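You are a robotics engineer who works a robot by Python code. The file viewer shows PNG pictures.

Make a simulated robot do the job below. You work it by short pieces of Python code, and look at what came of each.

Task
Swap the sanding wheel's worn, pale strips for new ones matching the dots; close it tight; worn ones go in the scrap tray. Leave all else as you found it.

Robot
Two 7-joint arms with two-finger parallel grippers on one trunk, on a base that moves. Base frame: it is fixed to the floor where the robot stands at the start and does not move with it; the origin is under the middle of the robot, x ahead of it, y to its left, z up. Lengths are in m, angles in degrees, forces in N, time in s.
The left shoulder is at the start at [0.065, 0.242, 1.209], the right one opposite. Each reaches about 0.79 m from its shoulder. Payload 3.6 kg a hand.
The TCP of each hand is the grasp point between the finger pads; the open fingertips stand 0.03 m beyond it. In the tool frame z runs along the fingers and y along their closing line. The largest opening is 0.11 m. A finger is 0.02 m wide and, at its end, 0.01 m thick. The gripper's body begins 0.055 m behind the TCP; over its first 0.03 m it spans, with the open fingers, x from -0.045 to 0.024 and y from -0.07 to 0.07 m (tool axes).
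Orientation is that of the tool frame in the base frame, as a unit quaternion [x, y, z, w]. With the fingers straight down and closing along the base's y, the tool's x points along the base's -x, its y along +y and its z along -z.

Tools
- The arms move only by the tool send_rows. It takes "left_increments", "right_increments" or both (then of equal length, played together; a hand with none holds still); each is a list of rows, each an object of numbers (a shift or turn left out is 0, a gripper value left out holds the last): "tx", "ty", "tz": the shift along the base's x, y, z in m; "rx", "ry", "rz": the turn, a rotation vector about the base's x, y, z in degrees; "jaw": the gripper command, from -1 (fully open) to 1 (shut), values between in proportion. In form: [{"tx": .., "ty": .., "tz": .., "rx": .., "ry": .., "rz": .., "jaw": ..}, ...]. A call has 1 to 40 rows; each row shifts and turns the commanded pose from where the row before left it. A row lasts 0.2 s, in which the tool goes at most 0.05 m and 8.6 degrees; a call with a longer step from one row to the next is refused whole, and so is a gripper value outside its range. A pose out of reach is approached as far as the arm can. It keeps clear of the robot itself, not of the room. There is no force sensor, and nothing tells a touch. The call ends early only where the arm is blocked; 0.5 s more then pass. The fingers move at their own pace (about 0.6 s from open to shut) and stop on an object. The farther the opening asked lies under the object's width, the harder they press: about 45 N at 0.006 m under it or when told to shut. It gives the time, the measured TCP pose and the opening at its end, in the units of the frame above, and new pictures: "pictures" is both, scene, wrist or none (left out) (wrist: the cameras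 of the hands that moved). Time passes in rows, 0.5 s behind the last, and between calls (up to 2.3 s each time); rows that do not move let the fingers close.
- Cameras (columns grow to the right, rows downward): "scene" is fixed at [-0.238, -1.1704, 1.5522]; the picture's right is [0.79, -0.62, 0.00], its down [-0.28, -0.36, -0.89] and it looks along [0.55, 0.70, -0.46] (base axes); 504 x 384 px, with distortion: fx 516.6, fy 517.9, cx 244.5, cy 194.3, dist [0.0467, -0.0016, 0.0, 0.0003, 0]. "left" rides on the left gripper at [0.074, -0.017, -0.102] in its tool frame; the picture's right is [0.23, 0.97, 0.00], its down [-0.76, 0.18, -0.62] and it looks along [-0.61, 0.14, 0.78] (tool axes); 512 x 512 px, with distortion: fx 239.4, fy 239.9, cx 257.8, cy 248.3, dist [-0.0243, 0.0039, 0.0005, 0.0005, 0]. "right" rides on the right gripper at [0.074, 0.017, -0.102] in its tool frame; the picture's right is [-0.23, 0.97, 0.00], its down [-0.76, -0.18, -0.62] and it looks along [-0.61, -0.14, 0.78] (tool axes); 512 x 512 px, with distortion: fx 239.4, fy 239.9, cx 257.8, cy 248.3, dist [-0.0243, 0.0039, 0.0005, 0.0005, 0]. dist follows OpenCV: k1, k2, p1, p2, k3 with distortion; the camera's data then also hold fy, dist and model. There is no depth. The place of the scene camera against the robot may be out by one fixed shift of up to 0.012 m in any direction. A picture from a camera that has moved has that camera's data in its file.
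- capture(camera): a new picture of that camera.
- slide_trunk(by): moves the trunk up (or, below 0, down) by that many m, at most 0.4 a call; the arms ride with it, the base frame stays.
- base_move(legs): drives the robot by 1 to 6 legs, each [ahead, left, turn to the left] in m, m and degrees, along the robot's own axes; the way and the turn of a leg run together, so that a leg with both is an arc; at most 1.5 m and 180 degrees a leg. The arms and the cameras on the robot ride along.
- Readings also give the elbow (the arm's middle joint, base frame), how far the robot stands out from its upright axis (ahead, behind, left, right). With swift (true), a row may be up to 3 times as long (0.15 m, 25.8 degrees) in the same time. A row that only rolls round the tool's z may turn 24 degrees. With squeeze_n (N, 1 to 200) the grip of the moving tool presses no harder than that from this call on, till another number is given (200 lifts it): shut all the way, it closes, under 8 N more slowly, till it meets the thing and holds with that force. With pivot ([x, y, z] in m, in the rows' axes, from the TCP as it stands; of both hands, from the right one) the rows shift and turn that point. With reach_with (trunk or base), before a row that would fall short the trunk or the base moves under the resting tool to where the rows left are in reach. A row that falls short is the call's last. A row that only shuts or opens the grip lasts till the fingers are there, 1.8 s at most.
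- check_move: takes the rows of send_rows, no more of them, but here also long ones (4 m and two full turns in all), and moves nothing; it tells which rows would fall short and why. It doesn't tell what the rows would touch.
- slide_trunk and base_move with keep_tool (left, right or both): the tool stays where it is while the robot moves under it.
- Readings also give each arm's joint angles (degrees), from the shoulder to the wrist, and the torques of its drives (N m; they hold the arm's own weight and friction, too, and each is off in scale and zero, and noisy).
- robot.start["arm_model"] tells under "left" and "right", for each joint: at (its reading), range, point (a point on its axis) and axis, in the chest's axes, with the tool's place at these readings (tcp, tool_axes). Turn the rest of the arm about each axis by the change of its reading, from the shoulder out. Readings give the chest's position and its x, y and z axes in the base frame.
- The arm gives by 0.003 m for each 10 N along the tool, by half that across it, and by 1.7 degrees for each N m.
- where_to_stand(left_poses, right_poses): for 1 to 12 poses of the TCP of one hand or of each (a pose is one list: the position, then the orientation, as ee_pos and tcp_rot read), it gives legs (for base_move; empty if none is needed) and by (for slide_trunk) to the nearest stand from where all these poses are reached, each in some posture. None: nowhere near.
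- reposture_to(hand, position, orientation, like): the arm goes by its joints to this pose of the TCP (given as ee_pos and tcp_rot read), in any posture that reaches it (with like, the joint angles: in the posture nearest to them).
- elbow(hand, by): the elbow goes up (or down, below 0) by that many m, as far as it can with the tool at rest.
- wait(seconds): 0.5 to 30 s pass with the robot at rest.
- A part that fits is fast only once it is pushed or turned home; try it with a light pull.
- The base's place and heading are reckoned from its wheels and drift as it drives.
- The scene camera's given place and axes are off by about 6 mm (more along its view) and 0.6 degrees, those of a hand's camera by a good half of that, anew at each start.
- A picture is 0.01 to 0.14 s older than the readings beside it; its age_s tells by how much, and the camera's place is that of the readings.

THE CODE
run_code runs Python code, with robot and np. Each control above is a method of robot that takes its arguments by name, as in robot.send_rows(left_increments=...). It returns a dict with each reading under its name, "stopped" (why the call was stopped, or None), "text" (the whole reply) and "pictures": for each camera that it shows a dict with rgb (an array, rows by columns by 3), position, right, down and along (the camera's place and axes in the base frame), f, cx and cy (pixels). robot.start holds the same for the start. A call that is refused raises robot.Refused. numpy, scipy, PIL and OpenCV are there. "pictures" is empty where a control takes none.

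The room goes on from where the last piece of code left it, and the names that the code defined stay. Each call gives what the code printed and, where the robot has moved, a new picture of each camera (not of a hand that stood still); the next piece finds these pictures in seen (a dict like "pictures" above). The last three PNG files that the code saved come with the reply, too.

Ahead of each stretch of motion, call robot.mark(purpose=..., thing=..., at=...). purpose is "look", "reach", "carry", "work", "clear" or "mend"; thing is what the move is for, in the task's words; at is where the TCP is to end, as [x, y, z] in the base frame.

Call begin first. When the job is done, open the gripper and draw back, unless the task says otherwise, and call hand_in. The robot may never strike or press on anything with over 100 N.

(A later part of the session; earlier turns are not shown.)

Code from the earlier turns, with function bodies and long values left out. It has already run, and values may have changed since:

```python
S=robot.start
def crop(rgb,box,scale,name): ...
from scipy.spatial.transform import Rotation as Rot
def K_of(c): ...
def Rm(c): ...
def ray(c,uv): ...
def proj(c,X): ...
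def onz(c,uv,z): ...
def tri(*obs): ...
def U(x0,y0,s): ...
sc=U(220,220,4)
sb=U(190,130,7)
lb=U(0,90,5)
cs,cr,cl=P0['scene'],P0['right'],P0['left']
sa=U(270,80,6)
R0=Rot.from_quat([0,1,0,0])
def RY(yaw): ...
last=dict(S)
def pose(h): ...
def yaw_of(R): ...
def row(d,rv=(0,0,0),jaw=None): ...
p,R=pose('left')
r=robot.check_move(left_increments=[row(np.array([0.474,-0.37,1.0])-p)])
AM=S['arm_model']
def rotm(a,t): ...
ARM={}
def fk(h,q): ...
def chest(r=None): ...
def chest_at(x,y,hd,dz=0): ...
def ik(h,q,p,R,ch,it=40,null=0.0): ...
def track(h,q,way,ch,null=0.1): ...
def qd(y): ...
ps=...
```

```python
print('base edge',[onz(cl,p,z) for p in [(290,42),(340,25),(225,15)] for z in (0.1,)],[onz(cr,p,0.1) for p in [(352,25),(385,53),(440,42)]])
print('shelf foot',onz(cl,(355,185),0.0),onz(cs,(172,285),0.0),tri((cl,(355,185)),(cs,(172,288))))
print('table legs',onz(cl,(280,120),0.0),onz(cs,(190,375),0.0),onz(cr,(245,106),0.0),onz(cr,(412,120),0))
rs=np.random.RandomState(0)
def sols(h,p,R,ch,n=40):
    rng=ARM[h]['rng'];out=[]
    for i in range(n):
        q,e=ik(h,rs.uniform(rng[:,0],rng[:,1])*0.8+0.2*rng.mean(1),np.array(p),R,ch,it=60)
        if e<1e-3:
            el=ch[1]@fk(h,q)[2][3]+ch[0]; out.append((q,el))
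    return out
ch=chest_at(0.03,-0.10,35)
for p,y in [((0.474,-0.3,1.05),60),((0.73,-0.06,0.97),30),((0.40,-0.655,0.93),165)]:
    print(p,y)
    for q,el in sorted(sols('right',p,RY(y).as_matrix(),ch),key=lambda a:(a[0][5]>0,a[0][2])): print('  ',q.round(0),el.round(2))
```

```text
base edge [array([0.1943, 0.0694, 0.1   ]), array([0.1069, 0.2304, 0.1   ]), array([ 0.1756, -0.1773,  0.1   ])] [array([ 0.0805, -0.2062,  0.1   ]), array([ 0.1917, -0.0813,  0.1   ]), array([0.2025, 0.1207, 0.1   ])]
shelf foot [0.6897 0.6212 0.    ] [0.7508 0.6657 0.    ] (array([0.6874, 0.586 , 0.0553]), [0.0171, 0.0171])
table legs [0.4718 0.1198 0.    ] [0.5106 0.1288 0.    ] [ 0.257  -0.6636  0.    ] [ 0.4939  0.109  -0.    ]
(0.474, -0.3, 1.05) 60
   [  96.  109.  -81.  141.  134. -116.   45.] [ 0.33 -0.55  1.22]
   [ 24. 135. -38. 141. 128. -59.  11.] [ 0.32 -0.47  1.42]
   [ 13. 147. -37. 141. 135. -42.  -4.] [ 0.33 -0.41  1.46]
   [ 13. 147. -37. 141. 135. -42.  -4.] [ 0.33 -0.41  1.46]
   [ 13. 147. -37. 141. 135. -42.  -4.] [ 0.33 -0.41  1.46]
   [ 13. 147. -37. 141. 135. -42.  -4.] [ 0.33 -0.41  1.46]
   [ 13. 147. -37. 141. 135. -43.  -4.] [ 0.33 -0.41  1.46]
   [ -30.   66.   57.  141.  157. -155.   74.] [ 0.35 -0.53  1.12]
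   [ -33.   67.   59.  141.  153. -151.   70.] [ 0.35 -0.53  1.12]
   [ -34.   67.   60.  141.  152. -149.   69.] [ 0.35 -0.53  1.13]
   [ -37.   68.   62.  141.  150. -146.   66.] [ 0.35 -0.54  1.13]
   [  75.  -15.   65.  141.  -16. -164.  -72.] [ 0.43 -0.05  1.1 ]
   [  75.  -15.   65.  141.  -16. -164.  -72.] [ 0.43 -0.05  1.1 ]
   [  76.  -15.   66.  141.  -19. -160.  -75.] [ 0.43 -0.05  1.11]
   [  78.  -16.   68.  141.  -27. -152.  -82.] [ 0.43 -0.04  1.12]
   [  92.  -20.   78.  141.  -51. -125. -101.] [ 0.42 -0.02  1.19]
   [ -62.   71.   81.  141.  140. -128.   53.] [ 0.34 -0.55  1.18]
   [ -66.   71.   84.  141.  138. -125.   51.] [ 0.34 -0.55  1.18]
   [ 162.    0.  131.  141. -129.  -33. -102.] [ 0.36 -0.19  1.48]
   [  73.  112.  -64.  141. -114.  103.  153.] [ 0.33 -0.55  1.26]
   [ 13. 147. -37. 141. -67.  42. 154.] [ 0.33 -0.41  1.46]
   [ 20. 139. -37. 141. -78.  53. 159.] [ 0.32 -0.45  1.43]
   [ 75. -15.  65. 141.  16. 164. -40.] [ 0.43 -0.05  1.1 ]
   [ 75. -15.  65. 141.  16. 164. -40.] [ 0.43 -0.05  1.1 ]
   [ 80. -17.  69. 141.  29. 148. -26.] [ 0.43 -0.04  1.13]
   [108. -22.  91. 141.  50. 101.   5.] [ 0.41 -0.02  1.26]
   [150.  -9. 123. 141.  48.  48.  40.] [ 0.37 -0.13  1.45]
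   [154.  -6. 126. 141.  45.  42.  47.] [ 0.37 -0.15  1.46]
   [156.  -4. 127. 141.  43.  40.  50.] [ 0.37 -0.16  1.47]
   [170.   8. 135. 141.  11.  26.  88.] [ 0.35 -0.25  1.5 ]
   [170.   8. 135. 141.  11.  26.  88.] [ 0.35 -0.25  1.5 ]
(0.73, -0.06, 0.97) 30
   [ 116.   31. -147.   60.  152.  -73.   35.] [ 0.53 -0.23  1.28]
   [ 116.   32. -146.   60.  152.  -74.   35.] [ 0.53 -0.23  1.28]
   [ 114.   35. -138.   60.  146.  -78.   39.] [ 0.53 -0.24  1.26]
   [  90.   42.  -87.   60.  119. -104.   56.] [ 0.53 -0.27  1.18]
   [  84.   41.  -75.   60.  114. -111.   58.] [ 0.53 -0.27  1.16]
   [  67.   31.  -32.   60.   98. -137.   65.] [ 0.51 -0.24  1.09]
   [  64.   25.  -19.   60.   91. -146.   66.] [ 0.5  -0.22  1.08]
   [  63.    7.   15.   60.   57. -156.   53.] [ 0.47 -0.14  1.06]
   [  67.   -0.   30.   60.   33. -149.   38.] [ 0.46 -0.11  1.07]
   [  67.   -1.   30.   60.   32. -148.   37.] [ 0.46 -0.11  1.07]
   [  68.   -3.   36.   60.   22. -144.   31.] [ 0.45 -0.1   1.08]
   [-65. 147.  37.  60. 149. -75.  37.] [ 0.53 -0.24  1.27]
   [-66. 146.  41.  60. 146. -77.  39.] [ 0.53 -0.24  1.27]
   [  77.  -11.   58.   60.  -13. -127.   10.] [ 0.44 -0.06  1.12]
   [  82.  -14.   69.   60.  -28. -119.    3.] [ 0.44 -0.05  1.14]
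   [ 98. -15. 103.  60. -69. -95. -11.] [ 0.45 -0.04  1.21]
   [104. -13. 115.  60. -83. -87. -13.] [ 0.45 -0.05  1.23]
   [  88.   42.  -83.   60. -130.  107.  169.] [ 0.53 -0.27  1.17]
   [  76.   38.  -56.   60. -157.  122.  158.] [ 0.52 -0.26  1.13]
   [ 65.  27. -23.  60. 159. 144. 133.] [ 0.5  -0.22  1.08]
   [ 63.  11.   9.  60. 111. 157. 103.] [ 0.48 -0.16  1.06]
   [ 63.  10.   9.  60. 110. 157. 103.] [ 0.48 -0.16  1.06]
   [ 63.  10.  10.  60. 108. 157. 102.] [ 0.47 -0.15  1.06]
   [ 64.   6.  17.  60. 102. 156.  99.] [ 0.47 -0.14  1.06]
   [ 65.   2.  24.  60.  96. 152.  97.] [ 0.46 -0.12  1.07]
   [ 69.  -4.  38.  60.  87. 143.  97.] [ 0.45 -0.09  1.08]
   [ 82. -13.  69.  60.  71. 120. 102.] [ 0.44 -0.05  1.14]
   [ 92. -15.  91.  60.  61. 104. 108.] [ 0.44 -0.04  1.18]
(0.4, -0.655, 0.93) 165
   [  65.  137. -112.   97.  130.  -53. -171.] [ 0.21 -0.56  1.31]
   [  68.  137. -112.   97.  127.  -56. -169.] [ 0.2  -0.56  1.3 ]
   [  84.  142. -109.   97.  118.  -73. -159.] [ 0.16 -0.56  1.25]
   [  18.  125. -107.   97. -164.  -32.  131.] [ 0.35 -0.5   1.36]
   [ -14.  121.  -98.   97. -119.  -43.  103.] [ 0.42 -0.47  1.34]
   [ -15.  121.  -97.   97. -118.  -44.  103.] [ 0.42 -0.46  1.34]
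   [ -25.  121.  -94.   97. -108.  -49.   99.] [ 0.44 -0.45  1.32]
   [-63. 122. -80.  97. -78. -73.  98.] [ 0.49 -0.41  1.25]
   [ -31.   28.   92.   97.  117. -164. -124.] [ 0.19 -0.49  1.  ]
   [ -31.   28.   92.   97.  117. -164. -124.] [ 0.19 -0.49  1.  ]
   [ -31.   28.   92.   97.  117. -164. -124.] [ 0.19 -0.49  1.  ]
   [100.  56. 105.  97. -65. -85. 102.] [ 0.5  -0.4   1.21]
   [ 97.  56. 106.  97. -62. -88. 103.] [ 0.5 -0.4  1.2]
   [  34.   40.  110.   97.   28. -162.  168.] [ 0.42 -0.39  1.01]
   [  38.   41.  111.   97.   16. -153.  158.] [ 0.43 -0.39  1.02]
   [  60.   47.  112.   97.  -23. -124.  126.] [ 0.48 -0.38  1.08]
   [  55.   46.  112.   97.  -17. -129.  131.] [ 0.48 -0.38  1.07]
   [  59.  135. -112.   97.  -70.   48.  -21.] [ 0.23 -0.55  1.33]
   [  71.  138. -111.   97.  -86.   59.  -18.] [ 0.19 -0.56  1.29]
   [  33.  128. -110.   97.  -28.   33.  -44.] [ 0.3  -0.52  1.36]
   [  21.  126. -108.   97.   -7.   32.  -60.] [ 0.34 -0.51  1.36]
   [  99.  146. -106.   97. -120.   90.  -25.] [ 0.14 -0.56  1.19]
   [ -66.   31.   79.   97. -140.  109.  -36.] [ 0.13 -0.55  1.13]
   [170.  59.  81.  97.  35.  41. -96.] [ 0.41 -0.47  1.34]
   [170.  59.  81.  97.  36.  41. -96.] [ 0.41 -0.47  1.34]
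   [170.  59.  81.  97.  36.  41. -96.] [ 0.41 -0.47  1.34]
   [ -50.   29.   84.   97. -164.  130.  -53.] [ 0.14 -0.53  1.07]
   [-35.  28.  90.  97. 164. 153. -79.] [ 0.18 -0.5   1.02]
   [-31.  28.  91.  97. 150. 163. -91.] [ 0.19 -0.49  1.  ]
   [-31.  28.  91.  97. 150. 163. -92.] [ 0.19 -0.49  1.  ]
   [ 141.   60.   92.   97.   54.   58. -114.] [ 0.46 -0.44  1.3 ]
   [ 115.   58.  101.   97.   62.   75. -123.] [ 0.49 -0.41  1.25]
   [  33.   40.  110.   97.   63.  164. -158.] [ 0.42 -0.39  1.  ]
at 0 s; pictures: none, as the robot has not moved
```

```python
W=np.array([0.474,-0.30,0])
def er(a): return np.array([np.cos(np.radians(a)),np.sin(np.radians(a)),0])
ez=np.array([0,0,1.])
for (bx,by,hd) in [(0.072,-0.195,-15),(0.085,-0.18,-20),(0.07,-0.20,-25)]:
    ch=chest_at(bx,by,hd); print('stand',bx,by,hd, 'n',bx*.966-by*.258)
    q=ARM['left']['q0']; p0=ch[1]@fk('left',q)[0]+ch[0]
    way=[(p0,hd),(W+1.05*ez,-15),(W+1.05*ez,270),(np.array([0.47,-0.12,0.90]),200)]
    for a,y in [(119.5,119.5),(29.5,29.5),(-38,142),(-105.5,74.5),(187,187)]:
        way+=[(W+0.075*er(a)+1.0*ez,y),(np.array([0.73,-0.05,1.02]),90),(np.array([0.73,-0.05,0.945]),90)]
    for w,(q,e) in zip(way[1:],track('left',q,way,ch)): print('  L',w[0].round(2),w[1],q.round(0),round(e,4),(ch[1]@fk('left',q)[2][3]+ch[0]).round(2))
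    q,e=ik('right',[70,70,-70,100,-110,95,0],np.array([0.36,-0.55,1.05]),RY(165).as_matrix(),ch)
    way=[(np.array([0.36,-0.55,1.05]),165),(np.array([0.32,-0.59,0.93]),165),(np.array([0.41,-0.65,0.93]),165)]
    for a in [119.5,29.5,322,254.5,187]:
        way+=[(W+0.075*er(a)+1.0*ez,a),(np.array([0.36,-0.45,0.93]),165)]
    for w,(q,e) in zip(way[1:],track('right',q,way,ch)): print('  R',w[0].round(2),w[1],q.round(0),round(e,4),(ch[1]@fk('right',q)[2][3]+ch[0]).round(2))
```

```text
3 -0.05  1.02] 90 [  70.   24.  -28.   65.  111. -161. -170.] 0.0003 [0.49 0.06 1.1 ]
  L [ 0.73 -0.05  0.94] 90 [  58.   14.   -9.   65.   87. -159. -172.] 0.0393 [0.46 0.03 1.04]
  L [ 0.53 -0.35  1.  ] 142 [  86.    4.  -78.   79.  119. -123.  -88.] 0.0002 [ 0.49 -0.06  1.15]
  L [ 0.73 -0.05  1.02] 90 [  70.   24.  -28.   65.  111. -160. -170.] 0.0001 [0.49 0.06 1.1 ]
  L [ 0.73 -0.05  0.94] 90 [  58.   14.   -9.   65.   87. -159. -172.] 0.0393 [0.46 0.03 1.04]
  L [ 0.45 -0.37  1.  ] 74.5 [  82.   -1.  -77.   88.  120. -128. -138.] 0.0066 [ 0.48 -0.09  1.14]
  L [ 0.73 -0.05  1.02] 90 [  70.   24.  -29.   65.  111. -159. -171.] 0.0 [0.49 0.06 1.1 ]
  L [ 0.73 -0.05  0.94] 90 [  58.   14.   -9.   65.   87. -159. -172.] 0.0393 [0.46 0.03 1.04]
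  L [ 0.4  -0.31  1.  ] 187 [  94.    9.  -91.  111.  122. -110.  -21.] 0.0 [ 0.5  -0.04  1.19]
  L [ 0.73 -0.05  1.02] 90 [  70.   24.  -28.   65.  111. -160. -170.] 0.0001 [0.49 0.06 1.1 ]
  L [ 0.73 -0.05  0.94] 90 [  58.   14.   -9.   65.   87. -159. -172.] 0.0393 [0.46 0.03 1.04]
  R [ 0.32 -0.59  0.93] 165 [  73.   76.  -83.  131. -135.   98.   26.] 0.0 [ 0.09 -0.76  1.17]
  R [ 0.41 -0.65  0.93] 165 [  80.   66.  -85.  107. -130.   98.   11.] 0.0 [ 0.14 -0.75  1.17]
  R [ 0.44 -0.23  1.  ] 119.5 [  95.    4.  -91.  102. -127.  108.  110.] 0.0 [ 0.38 -0.52  1.2 ]
  R [ 0.36 -0.45  0.93] 165 [ 100.   45. -113.  131. -128.   87.   62.] 0.0 [ 0.25 -0.7   1.21]
  R [ 0.54 -0.26  1.  ] 29.5 [  84.    0.  -76.   79. -150.  126.  167.] 0.0 [ 0.37 -0.5   1.14]
  R [ 0.36 -0.45  0.93] 165 [ 100.   45. -113.  131. -128.   87.   62.] 0.0 [ 0.25 -0.7   1.21]
  R [ 0.53 -0.35  1.  ] 322 [ 110.   12. -110.   88. -102.   87. -111.] 0.0 [ 0.36 -0.56  1.27]
  R [ 0.36 -0.45  0.93] 165 [  93.   47. -105.  131. -133.   94.   58.] 0.0 [ 0.24 -0.71  1.18]
  R [ 0.45 -0.37  1.  ] 254.5 [ 109.   25. -107.  111. -111.   90.  -32.] 0.0 [ 0.33 -0.62  1.26]
  R [ 0.36 -0.45  0.93] 165 [  94.   47. -107.  131. -132.   92.   59.] 0.0 [ 0.24 -0.71  1.19]
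  R [ 0.4  -0.31  1.  ] 187 [ 104.   18. -100.  119. -117.   96.   49.] 0.0 [ 0.35 -0.59  1.24]
  R [ 0.36 -0.45  0.93] 165 [  98.   46. -111.  131. -129.   89.   61.] 0.0 [ 0.25 -0.7   1.2 ]
stand 0.085 -0.18 -20 n 0.12855
  L [ 0.47 -0.3   1.05] -15 [ 115.   16. -103.  106.  132.  -93.  119.] 0.0 [ 0.53 -0.02  1.3 ]
  L [ 0.47 -0.3   1.05] 270 [ 100.  -23.  -87.    2.  157. -160.   20.] 0.6548 [ 0.44 -0.21  1.22]
  L [ 0.47 -0.12  0.9 ] 200 [  76.  -23.  -88.    2.  131. -135.  -92.] 0.2581 [ 0.42 -0.2   1.11]
  L [ 0.44 -0.23  1.  ] 119.5 [  91.  -23.  -86.    2.  152. -159. -139.] 0.2477 [ 0.44 -0.21  1.18]
  L [ 0.73 -0.05  1.02] 90 [  68.   37.  -37.   77.  121. -153. -164.] 0.2193 [0.51 0.11 1.1 ]
  L [ 0.73 -0.05  0.94] 90 [  53.   20.   -9.   75.   98. -164. -172.] 0.0014 [0.48 0.04 1.02]
  L [ 0.54 -0.26  1.  ] 29.5 [  67.   17.  -55.  102.  135. -161. -170.] 0.0001 [ 0.51 -0.    1.07]
  L [ 0.73 -0.05  1.02] 90 [  68.   37.  -38.   77.  121. -152. -165.] 0.0 [0.51 0.11 1.1 ]
  L [ 0.73 -0.05  0.94] 90 [  53.   20.   -9.   75.   98. -164. -172.] 0.0014 [0.48 0.04 1.02]
  L [ 0.53 -0.35  1.  ] 142 [  87.    9.  -80.   85.  120. -121.  -82.] 0.0 [ 0.53 -0.06  1.16]
  L [ 0.73 -0.05  1.02] 90 [  69.   38.  -40.   77.  121. -149. -166.] 0.0 [0.51 0.11 1.11]
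  L [ 0.73 -0.05  0.94] 90 [  53.   20.   -9.   75.   98. -164. -172.] 0.0014 [0.48 0.04 1.02]
  L [ 0.45 -0.37  1.  ] 74.5 [  84.    3.  -78.   92.  121. -126. -134.] 0.0 [ 0.51 -0.09  1.14]
  L [ 0.73 -0.05  1.02] 90 [  69.   38.  -40.   77.  121. -150. -166.] 0.0 [0.51 0.11 1.11]
  L [ 0.73 -0.05  0.94] 90 [  53.   20.   -9.   75.   98. -164. -172.] 0.0014 [0.48 0.04 1.02]
  L [ 0.4  -0.31  1.  ] 187 [  94.   11.  -91.  114.  122. -109.  -15.] 0.0 [ 0.53 -0.05  1.19]
  L [ 0.73 -0.05  1.02] 90 [  70.   39.  -42.   77.  120. -147. -168.] 0.0 [0.51 0.12 1.11]
  L [ 0.73 -0.05  0.94] 90 [  53.   20.   -9.   75.   98. -164. -172.] 0.0014 [0.48 0.04 1.02]
  R [ 0.32 -0.59  0.93] 165 [  76.   72.  -85.  128. -135.   99.   22.] 0.0 [ 0.08 -0.74  1.17]
  R [ 0.41 -0.65  0.93] 165 [  83.   61.  -87.  103. -129.   98.    7.] 0.0 [ 0.14 -0.73  1.17]
  R [ 0.44 -0.23  1.  ] 119.5 [  95.    1.  -92.  102. -126.  107.  108.] 0.0 [ 0.36 -0.51  1.2 ]
  R [ 0.36 -0.45  0.93] 165 [ 101.   42. -113.  129. -127.   86.   58.] 0.0 [ 0.23 -0.69  1.21]
  R [ 0.54 -0.26  1.  ] 29.5 [  86.   -3.  -79.   78. -146.  122.  167.] 0.0 [ 0.37 -0.49  1.15]
  R [ 0.36 -0.45  0.93] 165 [ 101.   42. -114.  129. -126.   85.   59.] 0.0 [ 0.23 -0.69  1.22]
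  R [ 0.53 -0.35  1.  ] 322 [ 110.    9. -110.   87. -102.   87. -114.] 0.0 [ 0.35 -0.55  1.27]
  R [ 0.36 -0.45  0.93] 165 [  93.   44. -105.  129. -132.   94.   54.] 0.0 [ 0.22 -0.7   1.19]
  R [ 0.45 -0.37  1.  ] 254.5 [ 109.   22. -107.  109. -110.   89.  -35.] 0.0 [ 0.31 -0.61  1.26]
  R [ 0.36 -0.45  0.93] 165 [  95.   44. -107.  129. -130.   92.   55.] 0.0 [ 0.23 -0.7   1.19]
  R [ 0.4  -0.31  1.  ] 187 [ 104.   16. -100.  119. -117.   95.   46.] 0.0 [ 0.33 -0.59  1.24]
  R [ 0.36 -0.45  0.93] 165 [  99.   43. -111.  129. -128.   88.   57.] 0.0 [ 0.23 -0.69  1.21]
stand 0.07 -0.2 -25 n 0.11922
  L [ 0.47 -0.3   1.05] -15 [ 116.   27. -105.  113.  131.  -93.  120.] 0.0 [ 0.53 -0.02  1.29]
  L [ 0.47 -0.3   1.05] 270 [ 125.   24. -115.  113.  133.  -82.   38.] 0.6507 [ 0.52 -0.03  1.33]
  L [ 0.47 -0.12  0.9 ] 200 [  90.   61. -110.  134.   95.  -88.  -33.] 0.0 [0.5  0.15 1.18]
  L [ 0.44 -0.23  1.  ] 119.5 [  98.   38.  -95.  130.  120. -105.  -91.] 0.0 [0.54 0.03 1.21]
  L [ 0.73 -0.05  1.02] 90 [  64.   46.  -32.   79.  123. -152. -167.] 0.0 [0.51 0.1  1.11]
  L [ 0.73 -0.05  0.94] 90 [  49.   29.   -5.   77.  102. -164. -172.] 0.004 [0.48 0.04 1.02]
  L [ 0.54 -0.26  1.  ] 29.5 [  64.   27.  -52.  108.  138. -161. -170.] 0.0001 [ 0.51 -0.    1.07]
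  L [ 0.73 -0.05  1.02] 90 [  63.   45.  -31.   79.  123. -154. -166.] 0.0 [0.51 0.1  1.1 ]
  L [ 0.73 -0.05  0.94] 90 [  49.   29.   -5.   77.  102. -164. -172.] 0.004 [0.48 0.04 1.02]
  L [ 0.53 -0.35  1.  ] 142 [  86.   20.  -78.   93.  121. -122.  -80.] 0.0 [ 0.54 -0.06  1.15]
  L [ 0.73 -0.05  1.02] 90 [  64.   46.  -32.   79.  123. -152. -167.] 0.0 [0.51 0.1  1.1 ]
  L [ 0.73 -0.05  0.94] 90 [  49.   29.   -5.   77.  102. -164. -172.] 0.004 [0.48 0.04 1.02]
  L [ 0.45 -0.37  1.  ] 74.5 [  83.   13.  -77.  101.  123. -127. -131.] 0.0 [ 0.52 -0.1   1.14]
  L [ 0.73 -0.05  1.02] 90 [  64.   46.  -32.   79.  123. -153. -167.] 0.0 [0.51 0.1  1.1 ]
  L [ 0.73 -0.05  0.94] 90 [  49.   29.   -5.   77.  102. -164. -172.] 0.004 [0.48 0.04 1.02]
  L [ 0.4  -0.31  1.  ] 187 [  92.   21.  -89.  121.  122. -112.  -12.] 0.0 [ 0.54 -0.06  1.18]
  L [ 0.73 -0.05  1.02] 90 [  65.   47.  -34.   79.  122. -150. -169.] 0.0 [0.51 0.1  1.11]
  L [ 0.73 -0.05  0.94] 90 [  49.   29.   -5.   77.  102. -164. -172.] 0.004 [0.48 0.04 1.02]
  R [ 0.32 -0.59  0.93] 165 [  81.   59.  -89.  123. -135.  101.   24.] 0.0 [ 0.08 -0.75  1.16]
  R [ 0.41 -0.65  0.93] 165 [  87.   49.  -92.   97. -127.   97.    9.] 0.0 [ 0.14 -0.74  1.17]
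  R [ 0.44 -0.23  1.  ] 119.5 [  97.   -9.  -93.   91. -123.  105.  103.] 0.0 [ 0.33 -0.5   1.21]
  R [ 0.36 -0.45  0.93] 165 [ 101.   30. -112.  121. -122.   84.   57.] 0.0 [ 0.23 -0.69  1.22]
  R [ 0.54 -0.26  1.  ] 29.5 [  92.  -15.  -87.   62. -133.  112.  166.] 0.0 [ 0.34 -0.47  1.18]
  R [ 0.36 -0.45  0.93] 165 [ 103.   30. -114.  121. -121.   82.   58.] 0.0 [ 0.23 -0.69  1.22]
  R [ 0.53 -0.35  1.  ] 322 [ 108.   -3. -109.   73. -100.   89. -121.] 0.0 [ 0.32 -0.53  1.26]
  R [ 0.36 -0.45  0.93] 165 [  95.   32. -105.  121. -128.   92.   53.] 0.0 [ 0.22 -0.69  1.19]
  R [ 0.45 -0.37  1.  ] 254.5 [ 109.   10. -107.   99. -107.   88.  -40.] 0.0 [ 0.29 -0.6   1.26]
  R [ 0.36 -0.45  0.93] 165 [  97.   32. -107.  121. -126.   90.   55.] 0.0 [ 0.22 -0.69  1.2 ]
  R [ 0.4  -0.31  1.  ] 187 [ 105.    5. -101.  109. -114.   93.   42.] 0.0 [ 0.31 -0.58  1.25]
  R [ 0.36 -0.45  0.93] 165 [ 100.   31. -111.  121. -123.   86.   57.] 0.0 [ 0.22 -0.69  1.21]
at 0 s; pictures: none, as the robot has not moved
```

```python
robot.mark(purpose="reach",thing="sanding wheel",at=[0.40,-0.328,1.159])
r=robot.base_move(legs=[[0.111,-0.174,-20]]); last=r
print(r['text'])
PICS={}
def cap(c,name=None):
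    r=robot.capture(camera=c); im=r['pictures'][c]
    if name: PICS[name]=im
    return im
c=cap('left','L1'); cap('scene','S1'); cap('right','R1')
crop(c['rgb'],(130,60,400,320),4,'a.png')
```

```text
clock: 2.1
left_ee_pos: [0.4019, -0.3237, 1.1588]
left_tcp_rot: [0.177, 0.984, 0.0, 0.0]
left_width: 0.11
left_joint angles: [131.3, 10.0, -97.6, 105.6, 151.7, -96.8, 120.0]
left_joint torques: [11.78, 2.85, 6.21, -2.69, 0.04, 0.17, -0.01]
left_elbow: [0.4792, -0.0473, 1.3824]
right_ee_pos: [0.0472, -0.789, 1.1794]
right_tcp_rot: [0.176, 0.984, -0.001, -0.001]
right_width: 0.1099
right_joint angles: [111.0, 16.7, 65.4, 110.5, 22.5, 130.7, 0.0]
right_joint torques: [8.78, -2.91, -6.25, -1.55, 0.14, -0.02, -0.03]
right_elbow: [0.2805, -0.6405, 1.2888]
trunk travel left (down, up): [-0.325, 0.438]
robot x, y, heading: [0.0836, -0.1843, -20.3]
stands out: [0.416, 0.307, 0.324, 0.649]
chest position: [0.1257, -0.2008, 1.2109]
chest axes: [[0.93, -0.3451, -0.1265], [0.3479, 0.9375, -0.0006], [0.1188, -0.0435, 0.992]]
at 2 s; pictures: scene, right, left, a.png
```

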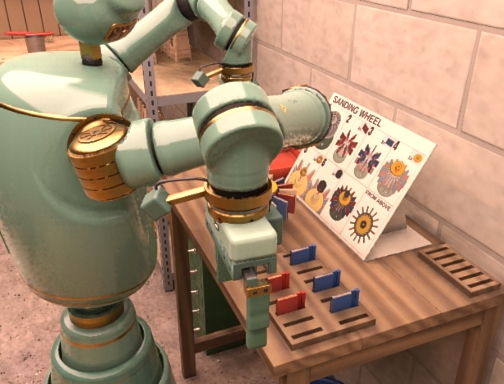

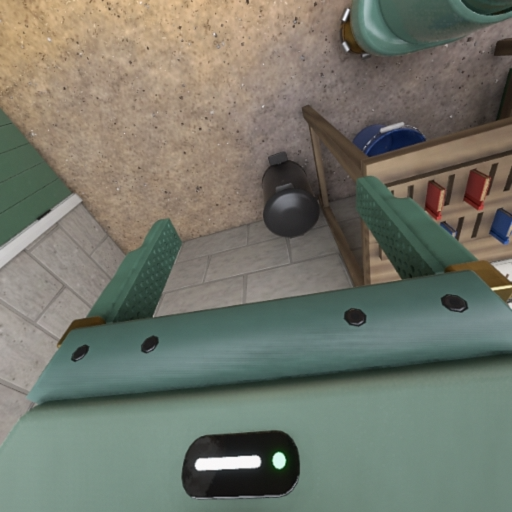

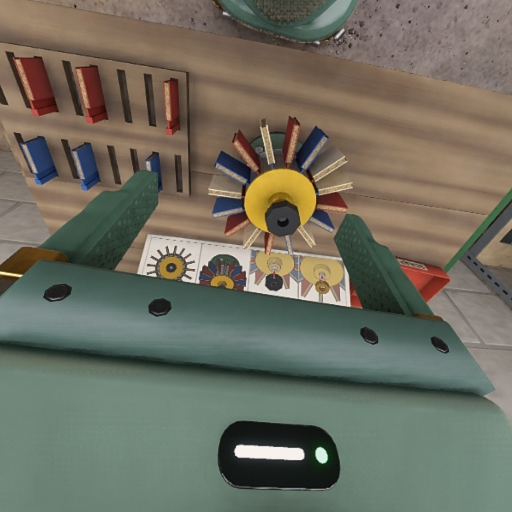

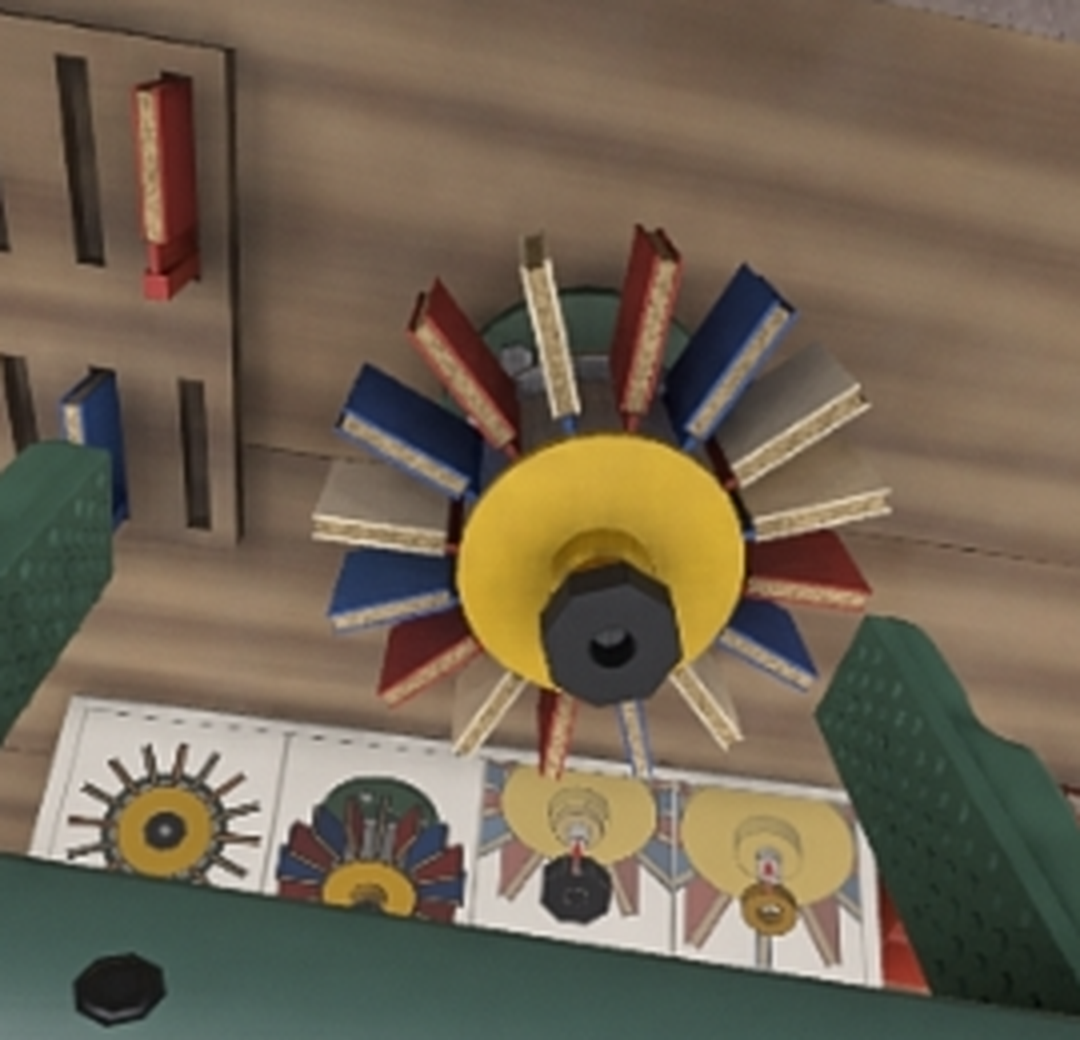

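```python
L1=PICS['L1']
crop(L1['rgb'],(235,155,330,250),10,'a.png')
crop(L1['rgb'],(380,240,460,310),10,'b.png')
crop(cl['rgb'],(0,160,80,250),10,'c.png')
a=U(130,60,4)
for n,p,p2 in [('red outer top',(670,252),(108,187)),('blue',(787,305),(280,295)),('pale r',(865,395),(412,432)),('red inner',(632,412),(118,365)),('blue inner',(692,435),(205,412)),('pale inner',(738,480),(275,475)),('pale b inner',(757,532),(325,548))]:
    print(n,tri((L1,a(*p)),(cl,lb(*p2))))
print('nut',tri((L1,a(612,648)),(cs,sb(482,283))))
```

```text
red outer top (array([ 0.3855, -0.2771,  0.9777]), [0.0016, 0.0016])
blue (array([ 0.4024, -0.2454,  0.978 ]), [0.0012, 0.0012])
pale r (array([ 0.4303, -0.2216,  0.9785]), [0.0014, 0.0014])
red inner (array([ 0.428 , -0.2893,  0.9773]), [0.0021, 0.0021])
blue inner (array([ 0.4365, -0.2719,  0.9775]), [0.0015, 0.0015])
pale inner (array([ 0.4509, -0.2585,  0.9788]), [0.0006, 0.0006])
pale b inner (array([ 0.4702, -0.2518,  0.9778]), [0.0011, 0.0011])
nut (array([ 0.4753, -0.3057,  1.0384]), [0.0066, 0.0066])
at 2 s; pictures: a.png, b.png, c.png
```

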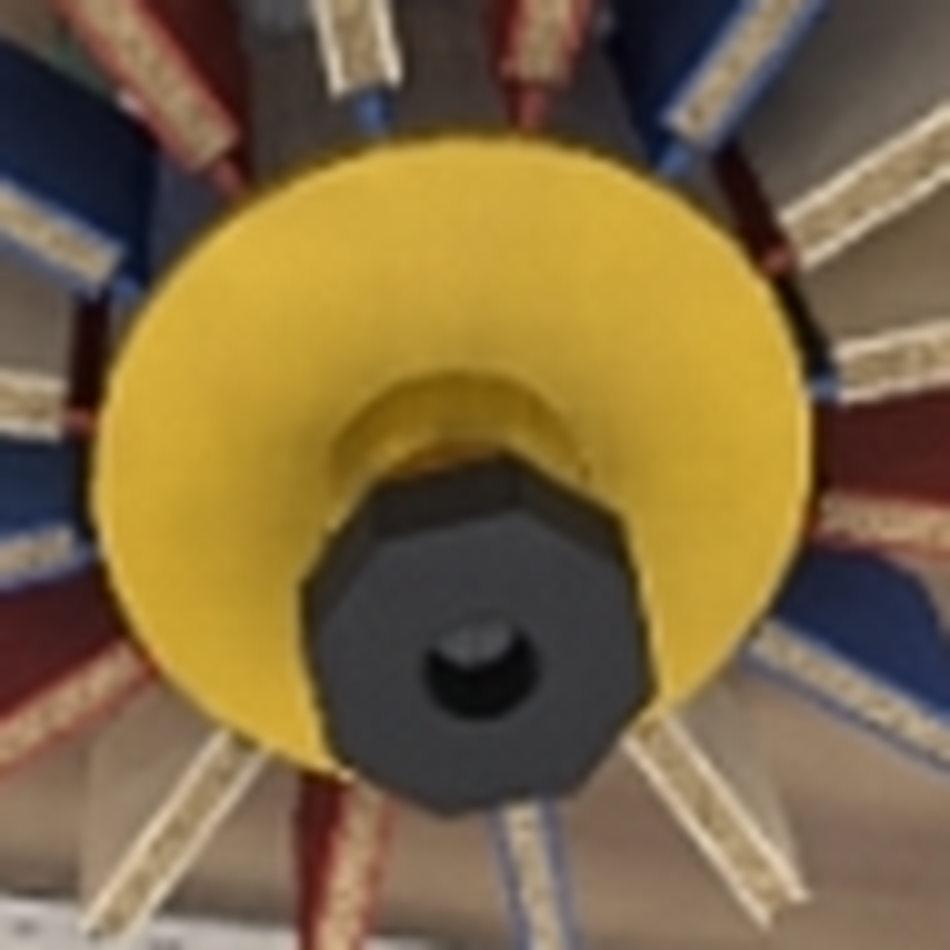

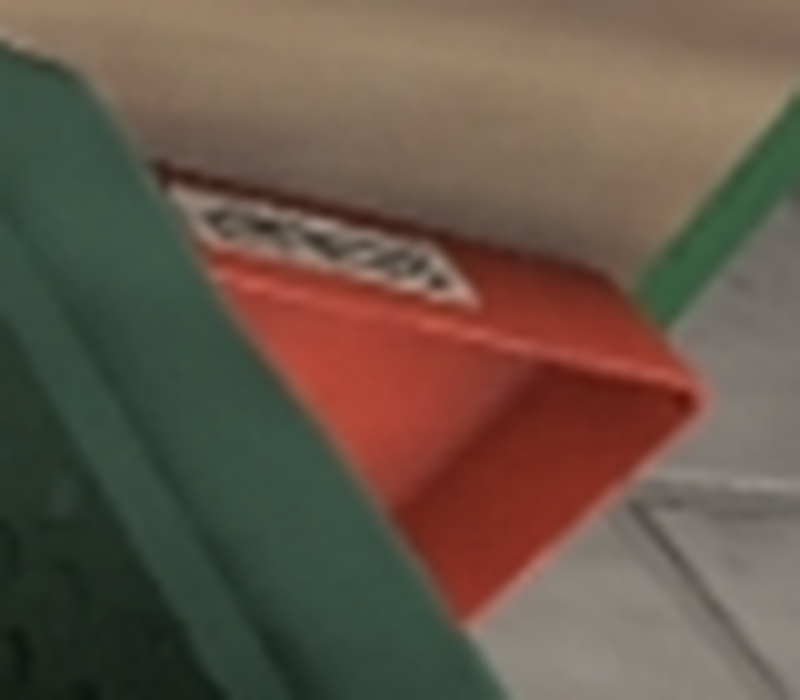

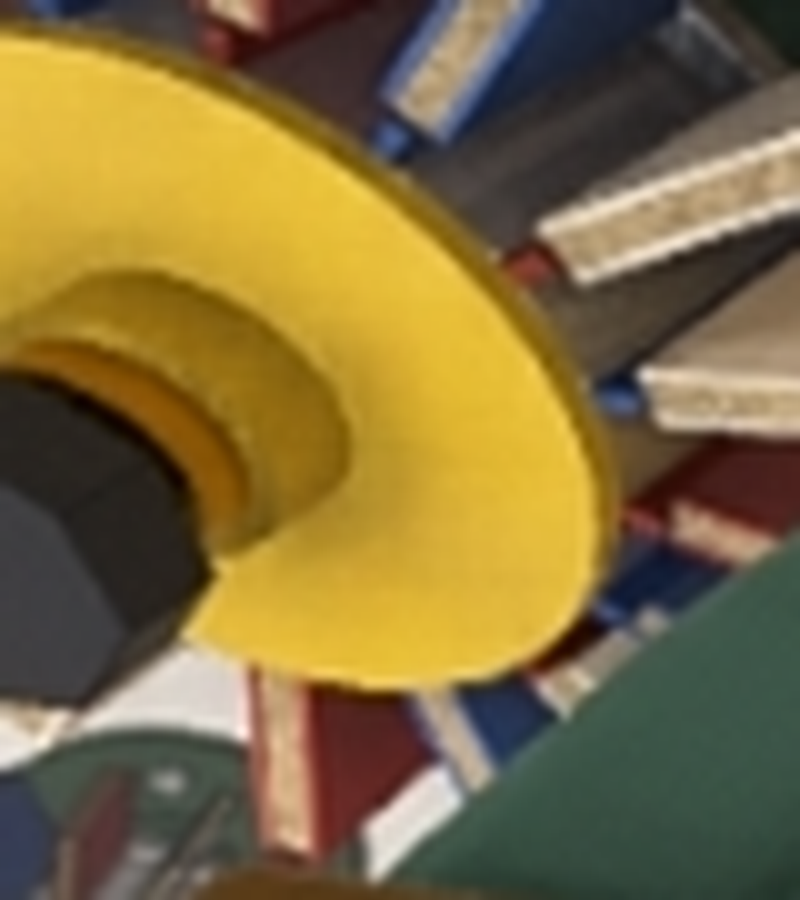

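```python
a=U(130,60,4)
outer=[(537,266),(670,256),(787,305),(865,395),(888,500),(866,600),(812,682),(735,745),(640,778),(550,777),(462,750),(383,698),(333,622),(313,526),(343,420),(418,326)]
def fitc(Pn):
    Pn=np.array(Pn)[:,:2]; A=np.c_[2*Pn,np.ones(len(Pn))]; s=np.linalg.lstsq(A,(Pn**2).sum(1),rcond=None)[0]; r=np.sqrt(s[2]+s[0]**2+s[1]**2); return s[:2],r,(np.linalg.norm(Pn-s[:2],axis=1)-r)
Po=[onz(L1,a(*p),0.978) for p in outer]; c0,r0,res=fitc(Po); print(c0,r0,res.round(4))
print([round(float(np.degrees(np.arctan2(p[1]-c0[1],p[0]-c0[0]))),1) for p in Po])
n=U(235,155,10)
for z in (1.02,1.025,1.03,1.035,1.04): print(z,onz(L1,n(482,665),z))
oc=[(517,512),(624,570),(657,690),(578,790),(443,816),(335,745),(308,630),(385,535)]
Pn=[onz(L1,n(*p),1.033) for p in oc]; c1,r1,res=fitc(Pn); print(c1,r1,[round(float(np.degrees(np.arctan2(p[1]-c1[1],p[0]-c1[0])))%45,1) for p in Pn])
cov=[(92,480),(150,320),(300,185),(470,140),(650,180),(775,300),(812,440),(770,600),(700,690),(230,725),(130,620)]
for z in (0.983,0.988,0.993): print(z,fitc([onz(L1,n(*p),z) for p in cov])[:2])
boss=[(330,460),(365,400),(460,368),(550,405),(582,460)]
print('boss',fitc([onz(L1,n(*p),0.988) for p in boss])[:2])
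print('nut lower corner',[onz(L1,n(508,453),z) for z in (1.015,1.02,1.025)],onz(L1,n(517,512),1.033))
t=U(380,240,10)
print('tray corner',tri((L1,t(700,400)),(cs,sb(455,113))),onz(L1,t(597,268),0.863))
```

```text
[ 0.4738 -0.303 ] 0.09209865095323778 [-0.0006  0.0004  0.0003  0.0005 -0.0001 -0.0008 -0.0008  0.0009  0.0013 -0.0005 -0.0013  0.0002  0.0002  0.0009 -0.0003 -0.0003]
[-173.6, 164.0, 141.7, 118.9, 96.7, 74.4, 52.1, 29.0, 5.5, -16.1, -38.8, -61.9, -83.6, -105.6, -128.2, -150.6]
1.02 [ 0.479  -0.3024  1.02  ]
1.025 [ 0.4758 -0.3026  1.025 ]
1.03 [ 0.4726 -0.3028  1.03  ]
1.035 [ 0.4695 -0.303   1.035 ]
1.04 [ 0.4663 -0.3033  1.04  ]
[ 0.4714 -0.303 ] 0.020016557270420735 [30.5, 33.8, 30.2, 29.5, 28.4, 24.6, 22.8, 26.8]
0.983 (array([ 0.4761, -0.3029]), np.float64(0.04627273774779823))
0.988 (array([ 0.4734, -0.3031]), np.float64(0.04544169001525744))
0.993 (array([ 0.4707, -0.3033]), np.float64(0.044610642282717945))
boss (array([ 0.4724, -0.3031]), np.float64(0.016351915582079612))
nut lower corner [array([ 0.4544, -0.2975,  1.015 ]), array([ 0.4518, -0.2978,  1.02  ]), array([ 0.4492, -0.2981,  1.025 ])] [ 0.452 -0.298  1.033]
tray corner (array([0.7312, 0.0275, 0.9291]), [0.0111, 0.0111]) [0.7445 0.052  0.863 ]
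at 2 s; pictures: none, as the robot has not moved
```

```python
def jw(w): return float(np.clip(1-w/0.055,-1,1))
YAW={'left':-20.3,'right':-20.3}
def cur(h):
    p,R=pose(h); y=yaw_of(R); y+=360*round((YAW[h]-y)/360); return p,y,R
def plan(h,way,v=0.04,w=8.0,blend=0.02,jaw=None,start=None,level=True):
    """way: list of (pos,yaw[,width]); smooth rows through them"""
    p,y,R=cur(h) if start is None else start
    pts=[np.r_[p,y]]+[np.r_[np.array(a[0],float),a[1]] for a in way]
    cost=[max(np.linalg.norm((b-a)[:3])/(wp[3] if len(wp)>3 else v),abs(b[3]-a[3])/w,1e-3) for a,b,wp in zip(pts[:-1],pts[1:],way)]
    T=np.r_[0,np.cumsum(cost)]; pts=np.array(pts)
    dt=0.02; ts=np.arange(-1,T[-1]+1+dt,dt)
    X=np.array([np.interp(ts,T,pts[:,i]) for i in range(4)]).T
    k=np.ones(int(1.0/dt)+1);k/=len(k)
    Xs=np.array([np.convolve(np.r_[[X[0,i]]*len(k),X[:,i],[X[-1,i]]*len(k)],k,'same')[len(k):-len(k)] for i in range(4)]).T
    n=int(np.ceil(T[-1]+1)); tt=np.linspace(-0.5,T[-1]+0.5,n+1)
    Q=np.array([np.interp(tt,ts,Xs[:,i]) for i in range(4)]).T; Q[0]=pts[0];Q[-1]=pts[-1]
    fix=(RY(y)*R.inv()).as_rotvec(degrees=True) if level else np.zeros(3)
    rows=[]
    for i in range(n):
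        d=Q[i+1]-Q[i]; rv=np.array([0,0,d[3]])
        if i==0: rv=(Rot.from_rotvec(rv,degrees=True)*Rot.from_rotvec(fix,degrees=True)).as_rotvec(degrees=True)
        seg=min(max(np.searchsorted(T,tt[i]+1e-9)-1,0),len(way)-1)
        wd=way[seg][2] if len(way[seg])>2 else None
        rows.append(row(d[:3],rv,None if wd is None else jw(wd)))
    return rows,Q
def show(h):
    p,y,R=cur(h); tl=np.degrees(np.arccos(np.clip(-R.as_matrix()[2,2],-1,1)))
    print(h,'t',last['clock'],'p',p,'yaw %.1f tilt %.1f'%(y,tl),'w',last[h+'_width'],'q',last[h+'_joint angles'],'tq',last[h+'_joint torques'],'stopped',last['stopped'])
def send(h,rows,**kw):
    global last
    for i in range(0,len(rows),40):
        r=robot.send_rows(**{h+'_increments':rows[i:i+40]},**kw); last=r
        YAW[h]+=sum(a['rz'] for a in rows[i:i+40])
        if r['stopped']: print('STOP',r['stopped']); break
    show(h); return r
def go(h,way,check=True,kw={},**k):
    rows,Q=plan(h,way,**k)
    if check:
        c=robot.check_move(**{h+'_increments':rows[:40]})
        if 'every row is in reach' not in c['text']: raise Exception(c['text'])
    return send(h,rows,**kw)
W=np.array([0.4738,-0.303,0])
robot.mark(purpose="reach",thing="nut of the sanding wheel",at=[0.474,-0.303,1.08])
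go('left',[(W+1.08*ez,-264.2,0.065)])
c=cap('left','L2'); crop(c['rgb'],(110,60,400,330),4,'a.png')
```

```text
left t 8.9 p [ 0.4727 -0.3021  1.0813] yaw -264.0 tilt 0.1 w 0.0657 q [92.0, 15.8, -72.3, 105.8, 140.6, -136.3, -103.5] tq [14.59, 0.04, 6.83, 1.14, 0.14, 0.01, 0.0] stopped None
at 9 s; pictures: scene, left, a.png
```

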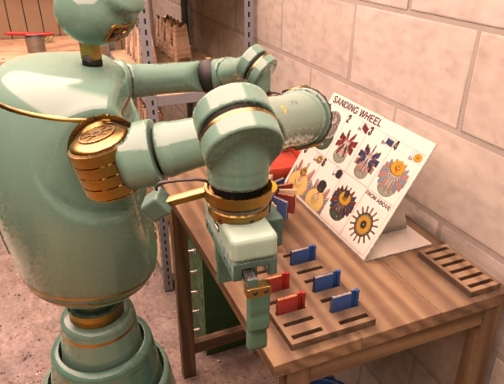

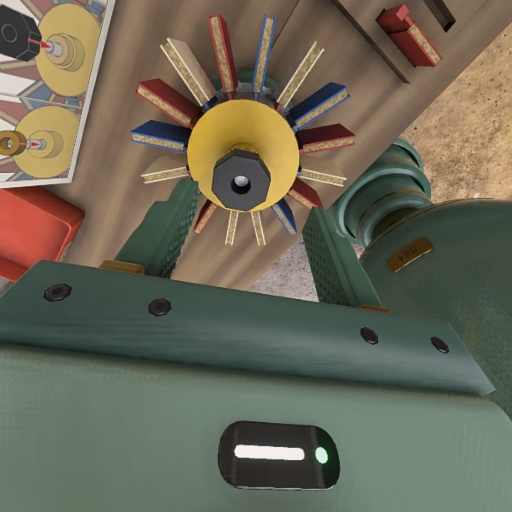

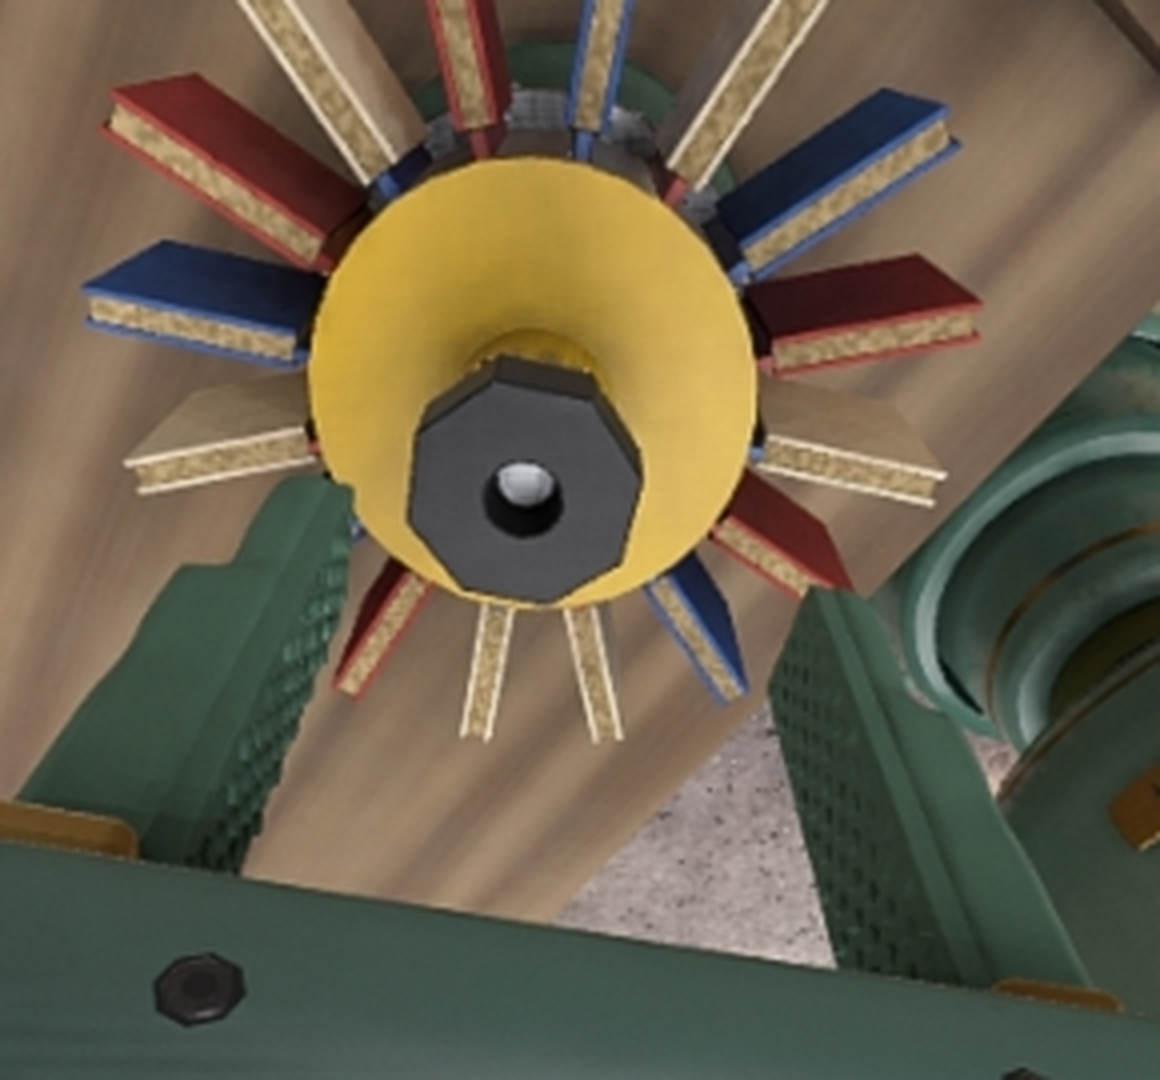

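```python
L2=PICS['L2']
crop(L2['rgb'],(120,0,360,260),5,'a.png')
crop(L1['rgb'],(200,108,360,262),7,'b.png')
crop(L2['rgb'],(170,130,340,240),7,'c.png')
```

```text
at 9 s; pictures: a.png, b.png, c.png
```

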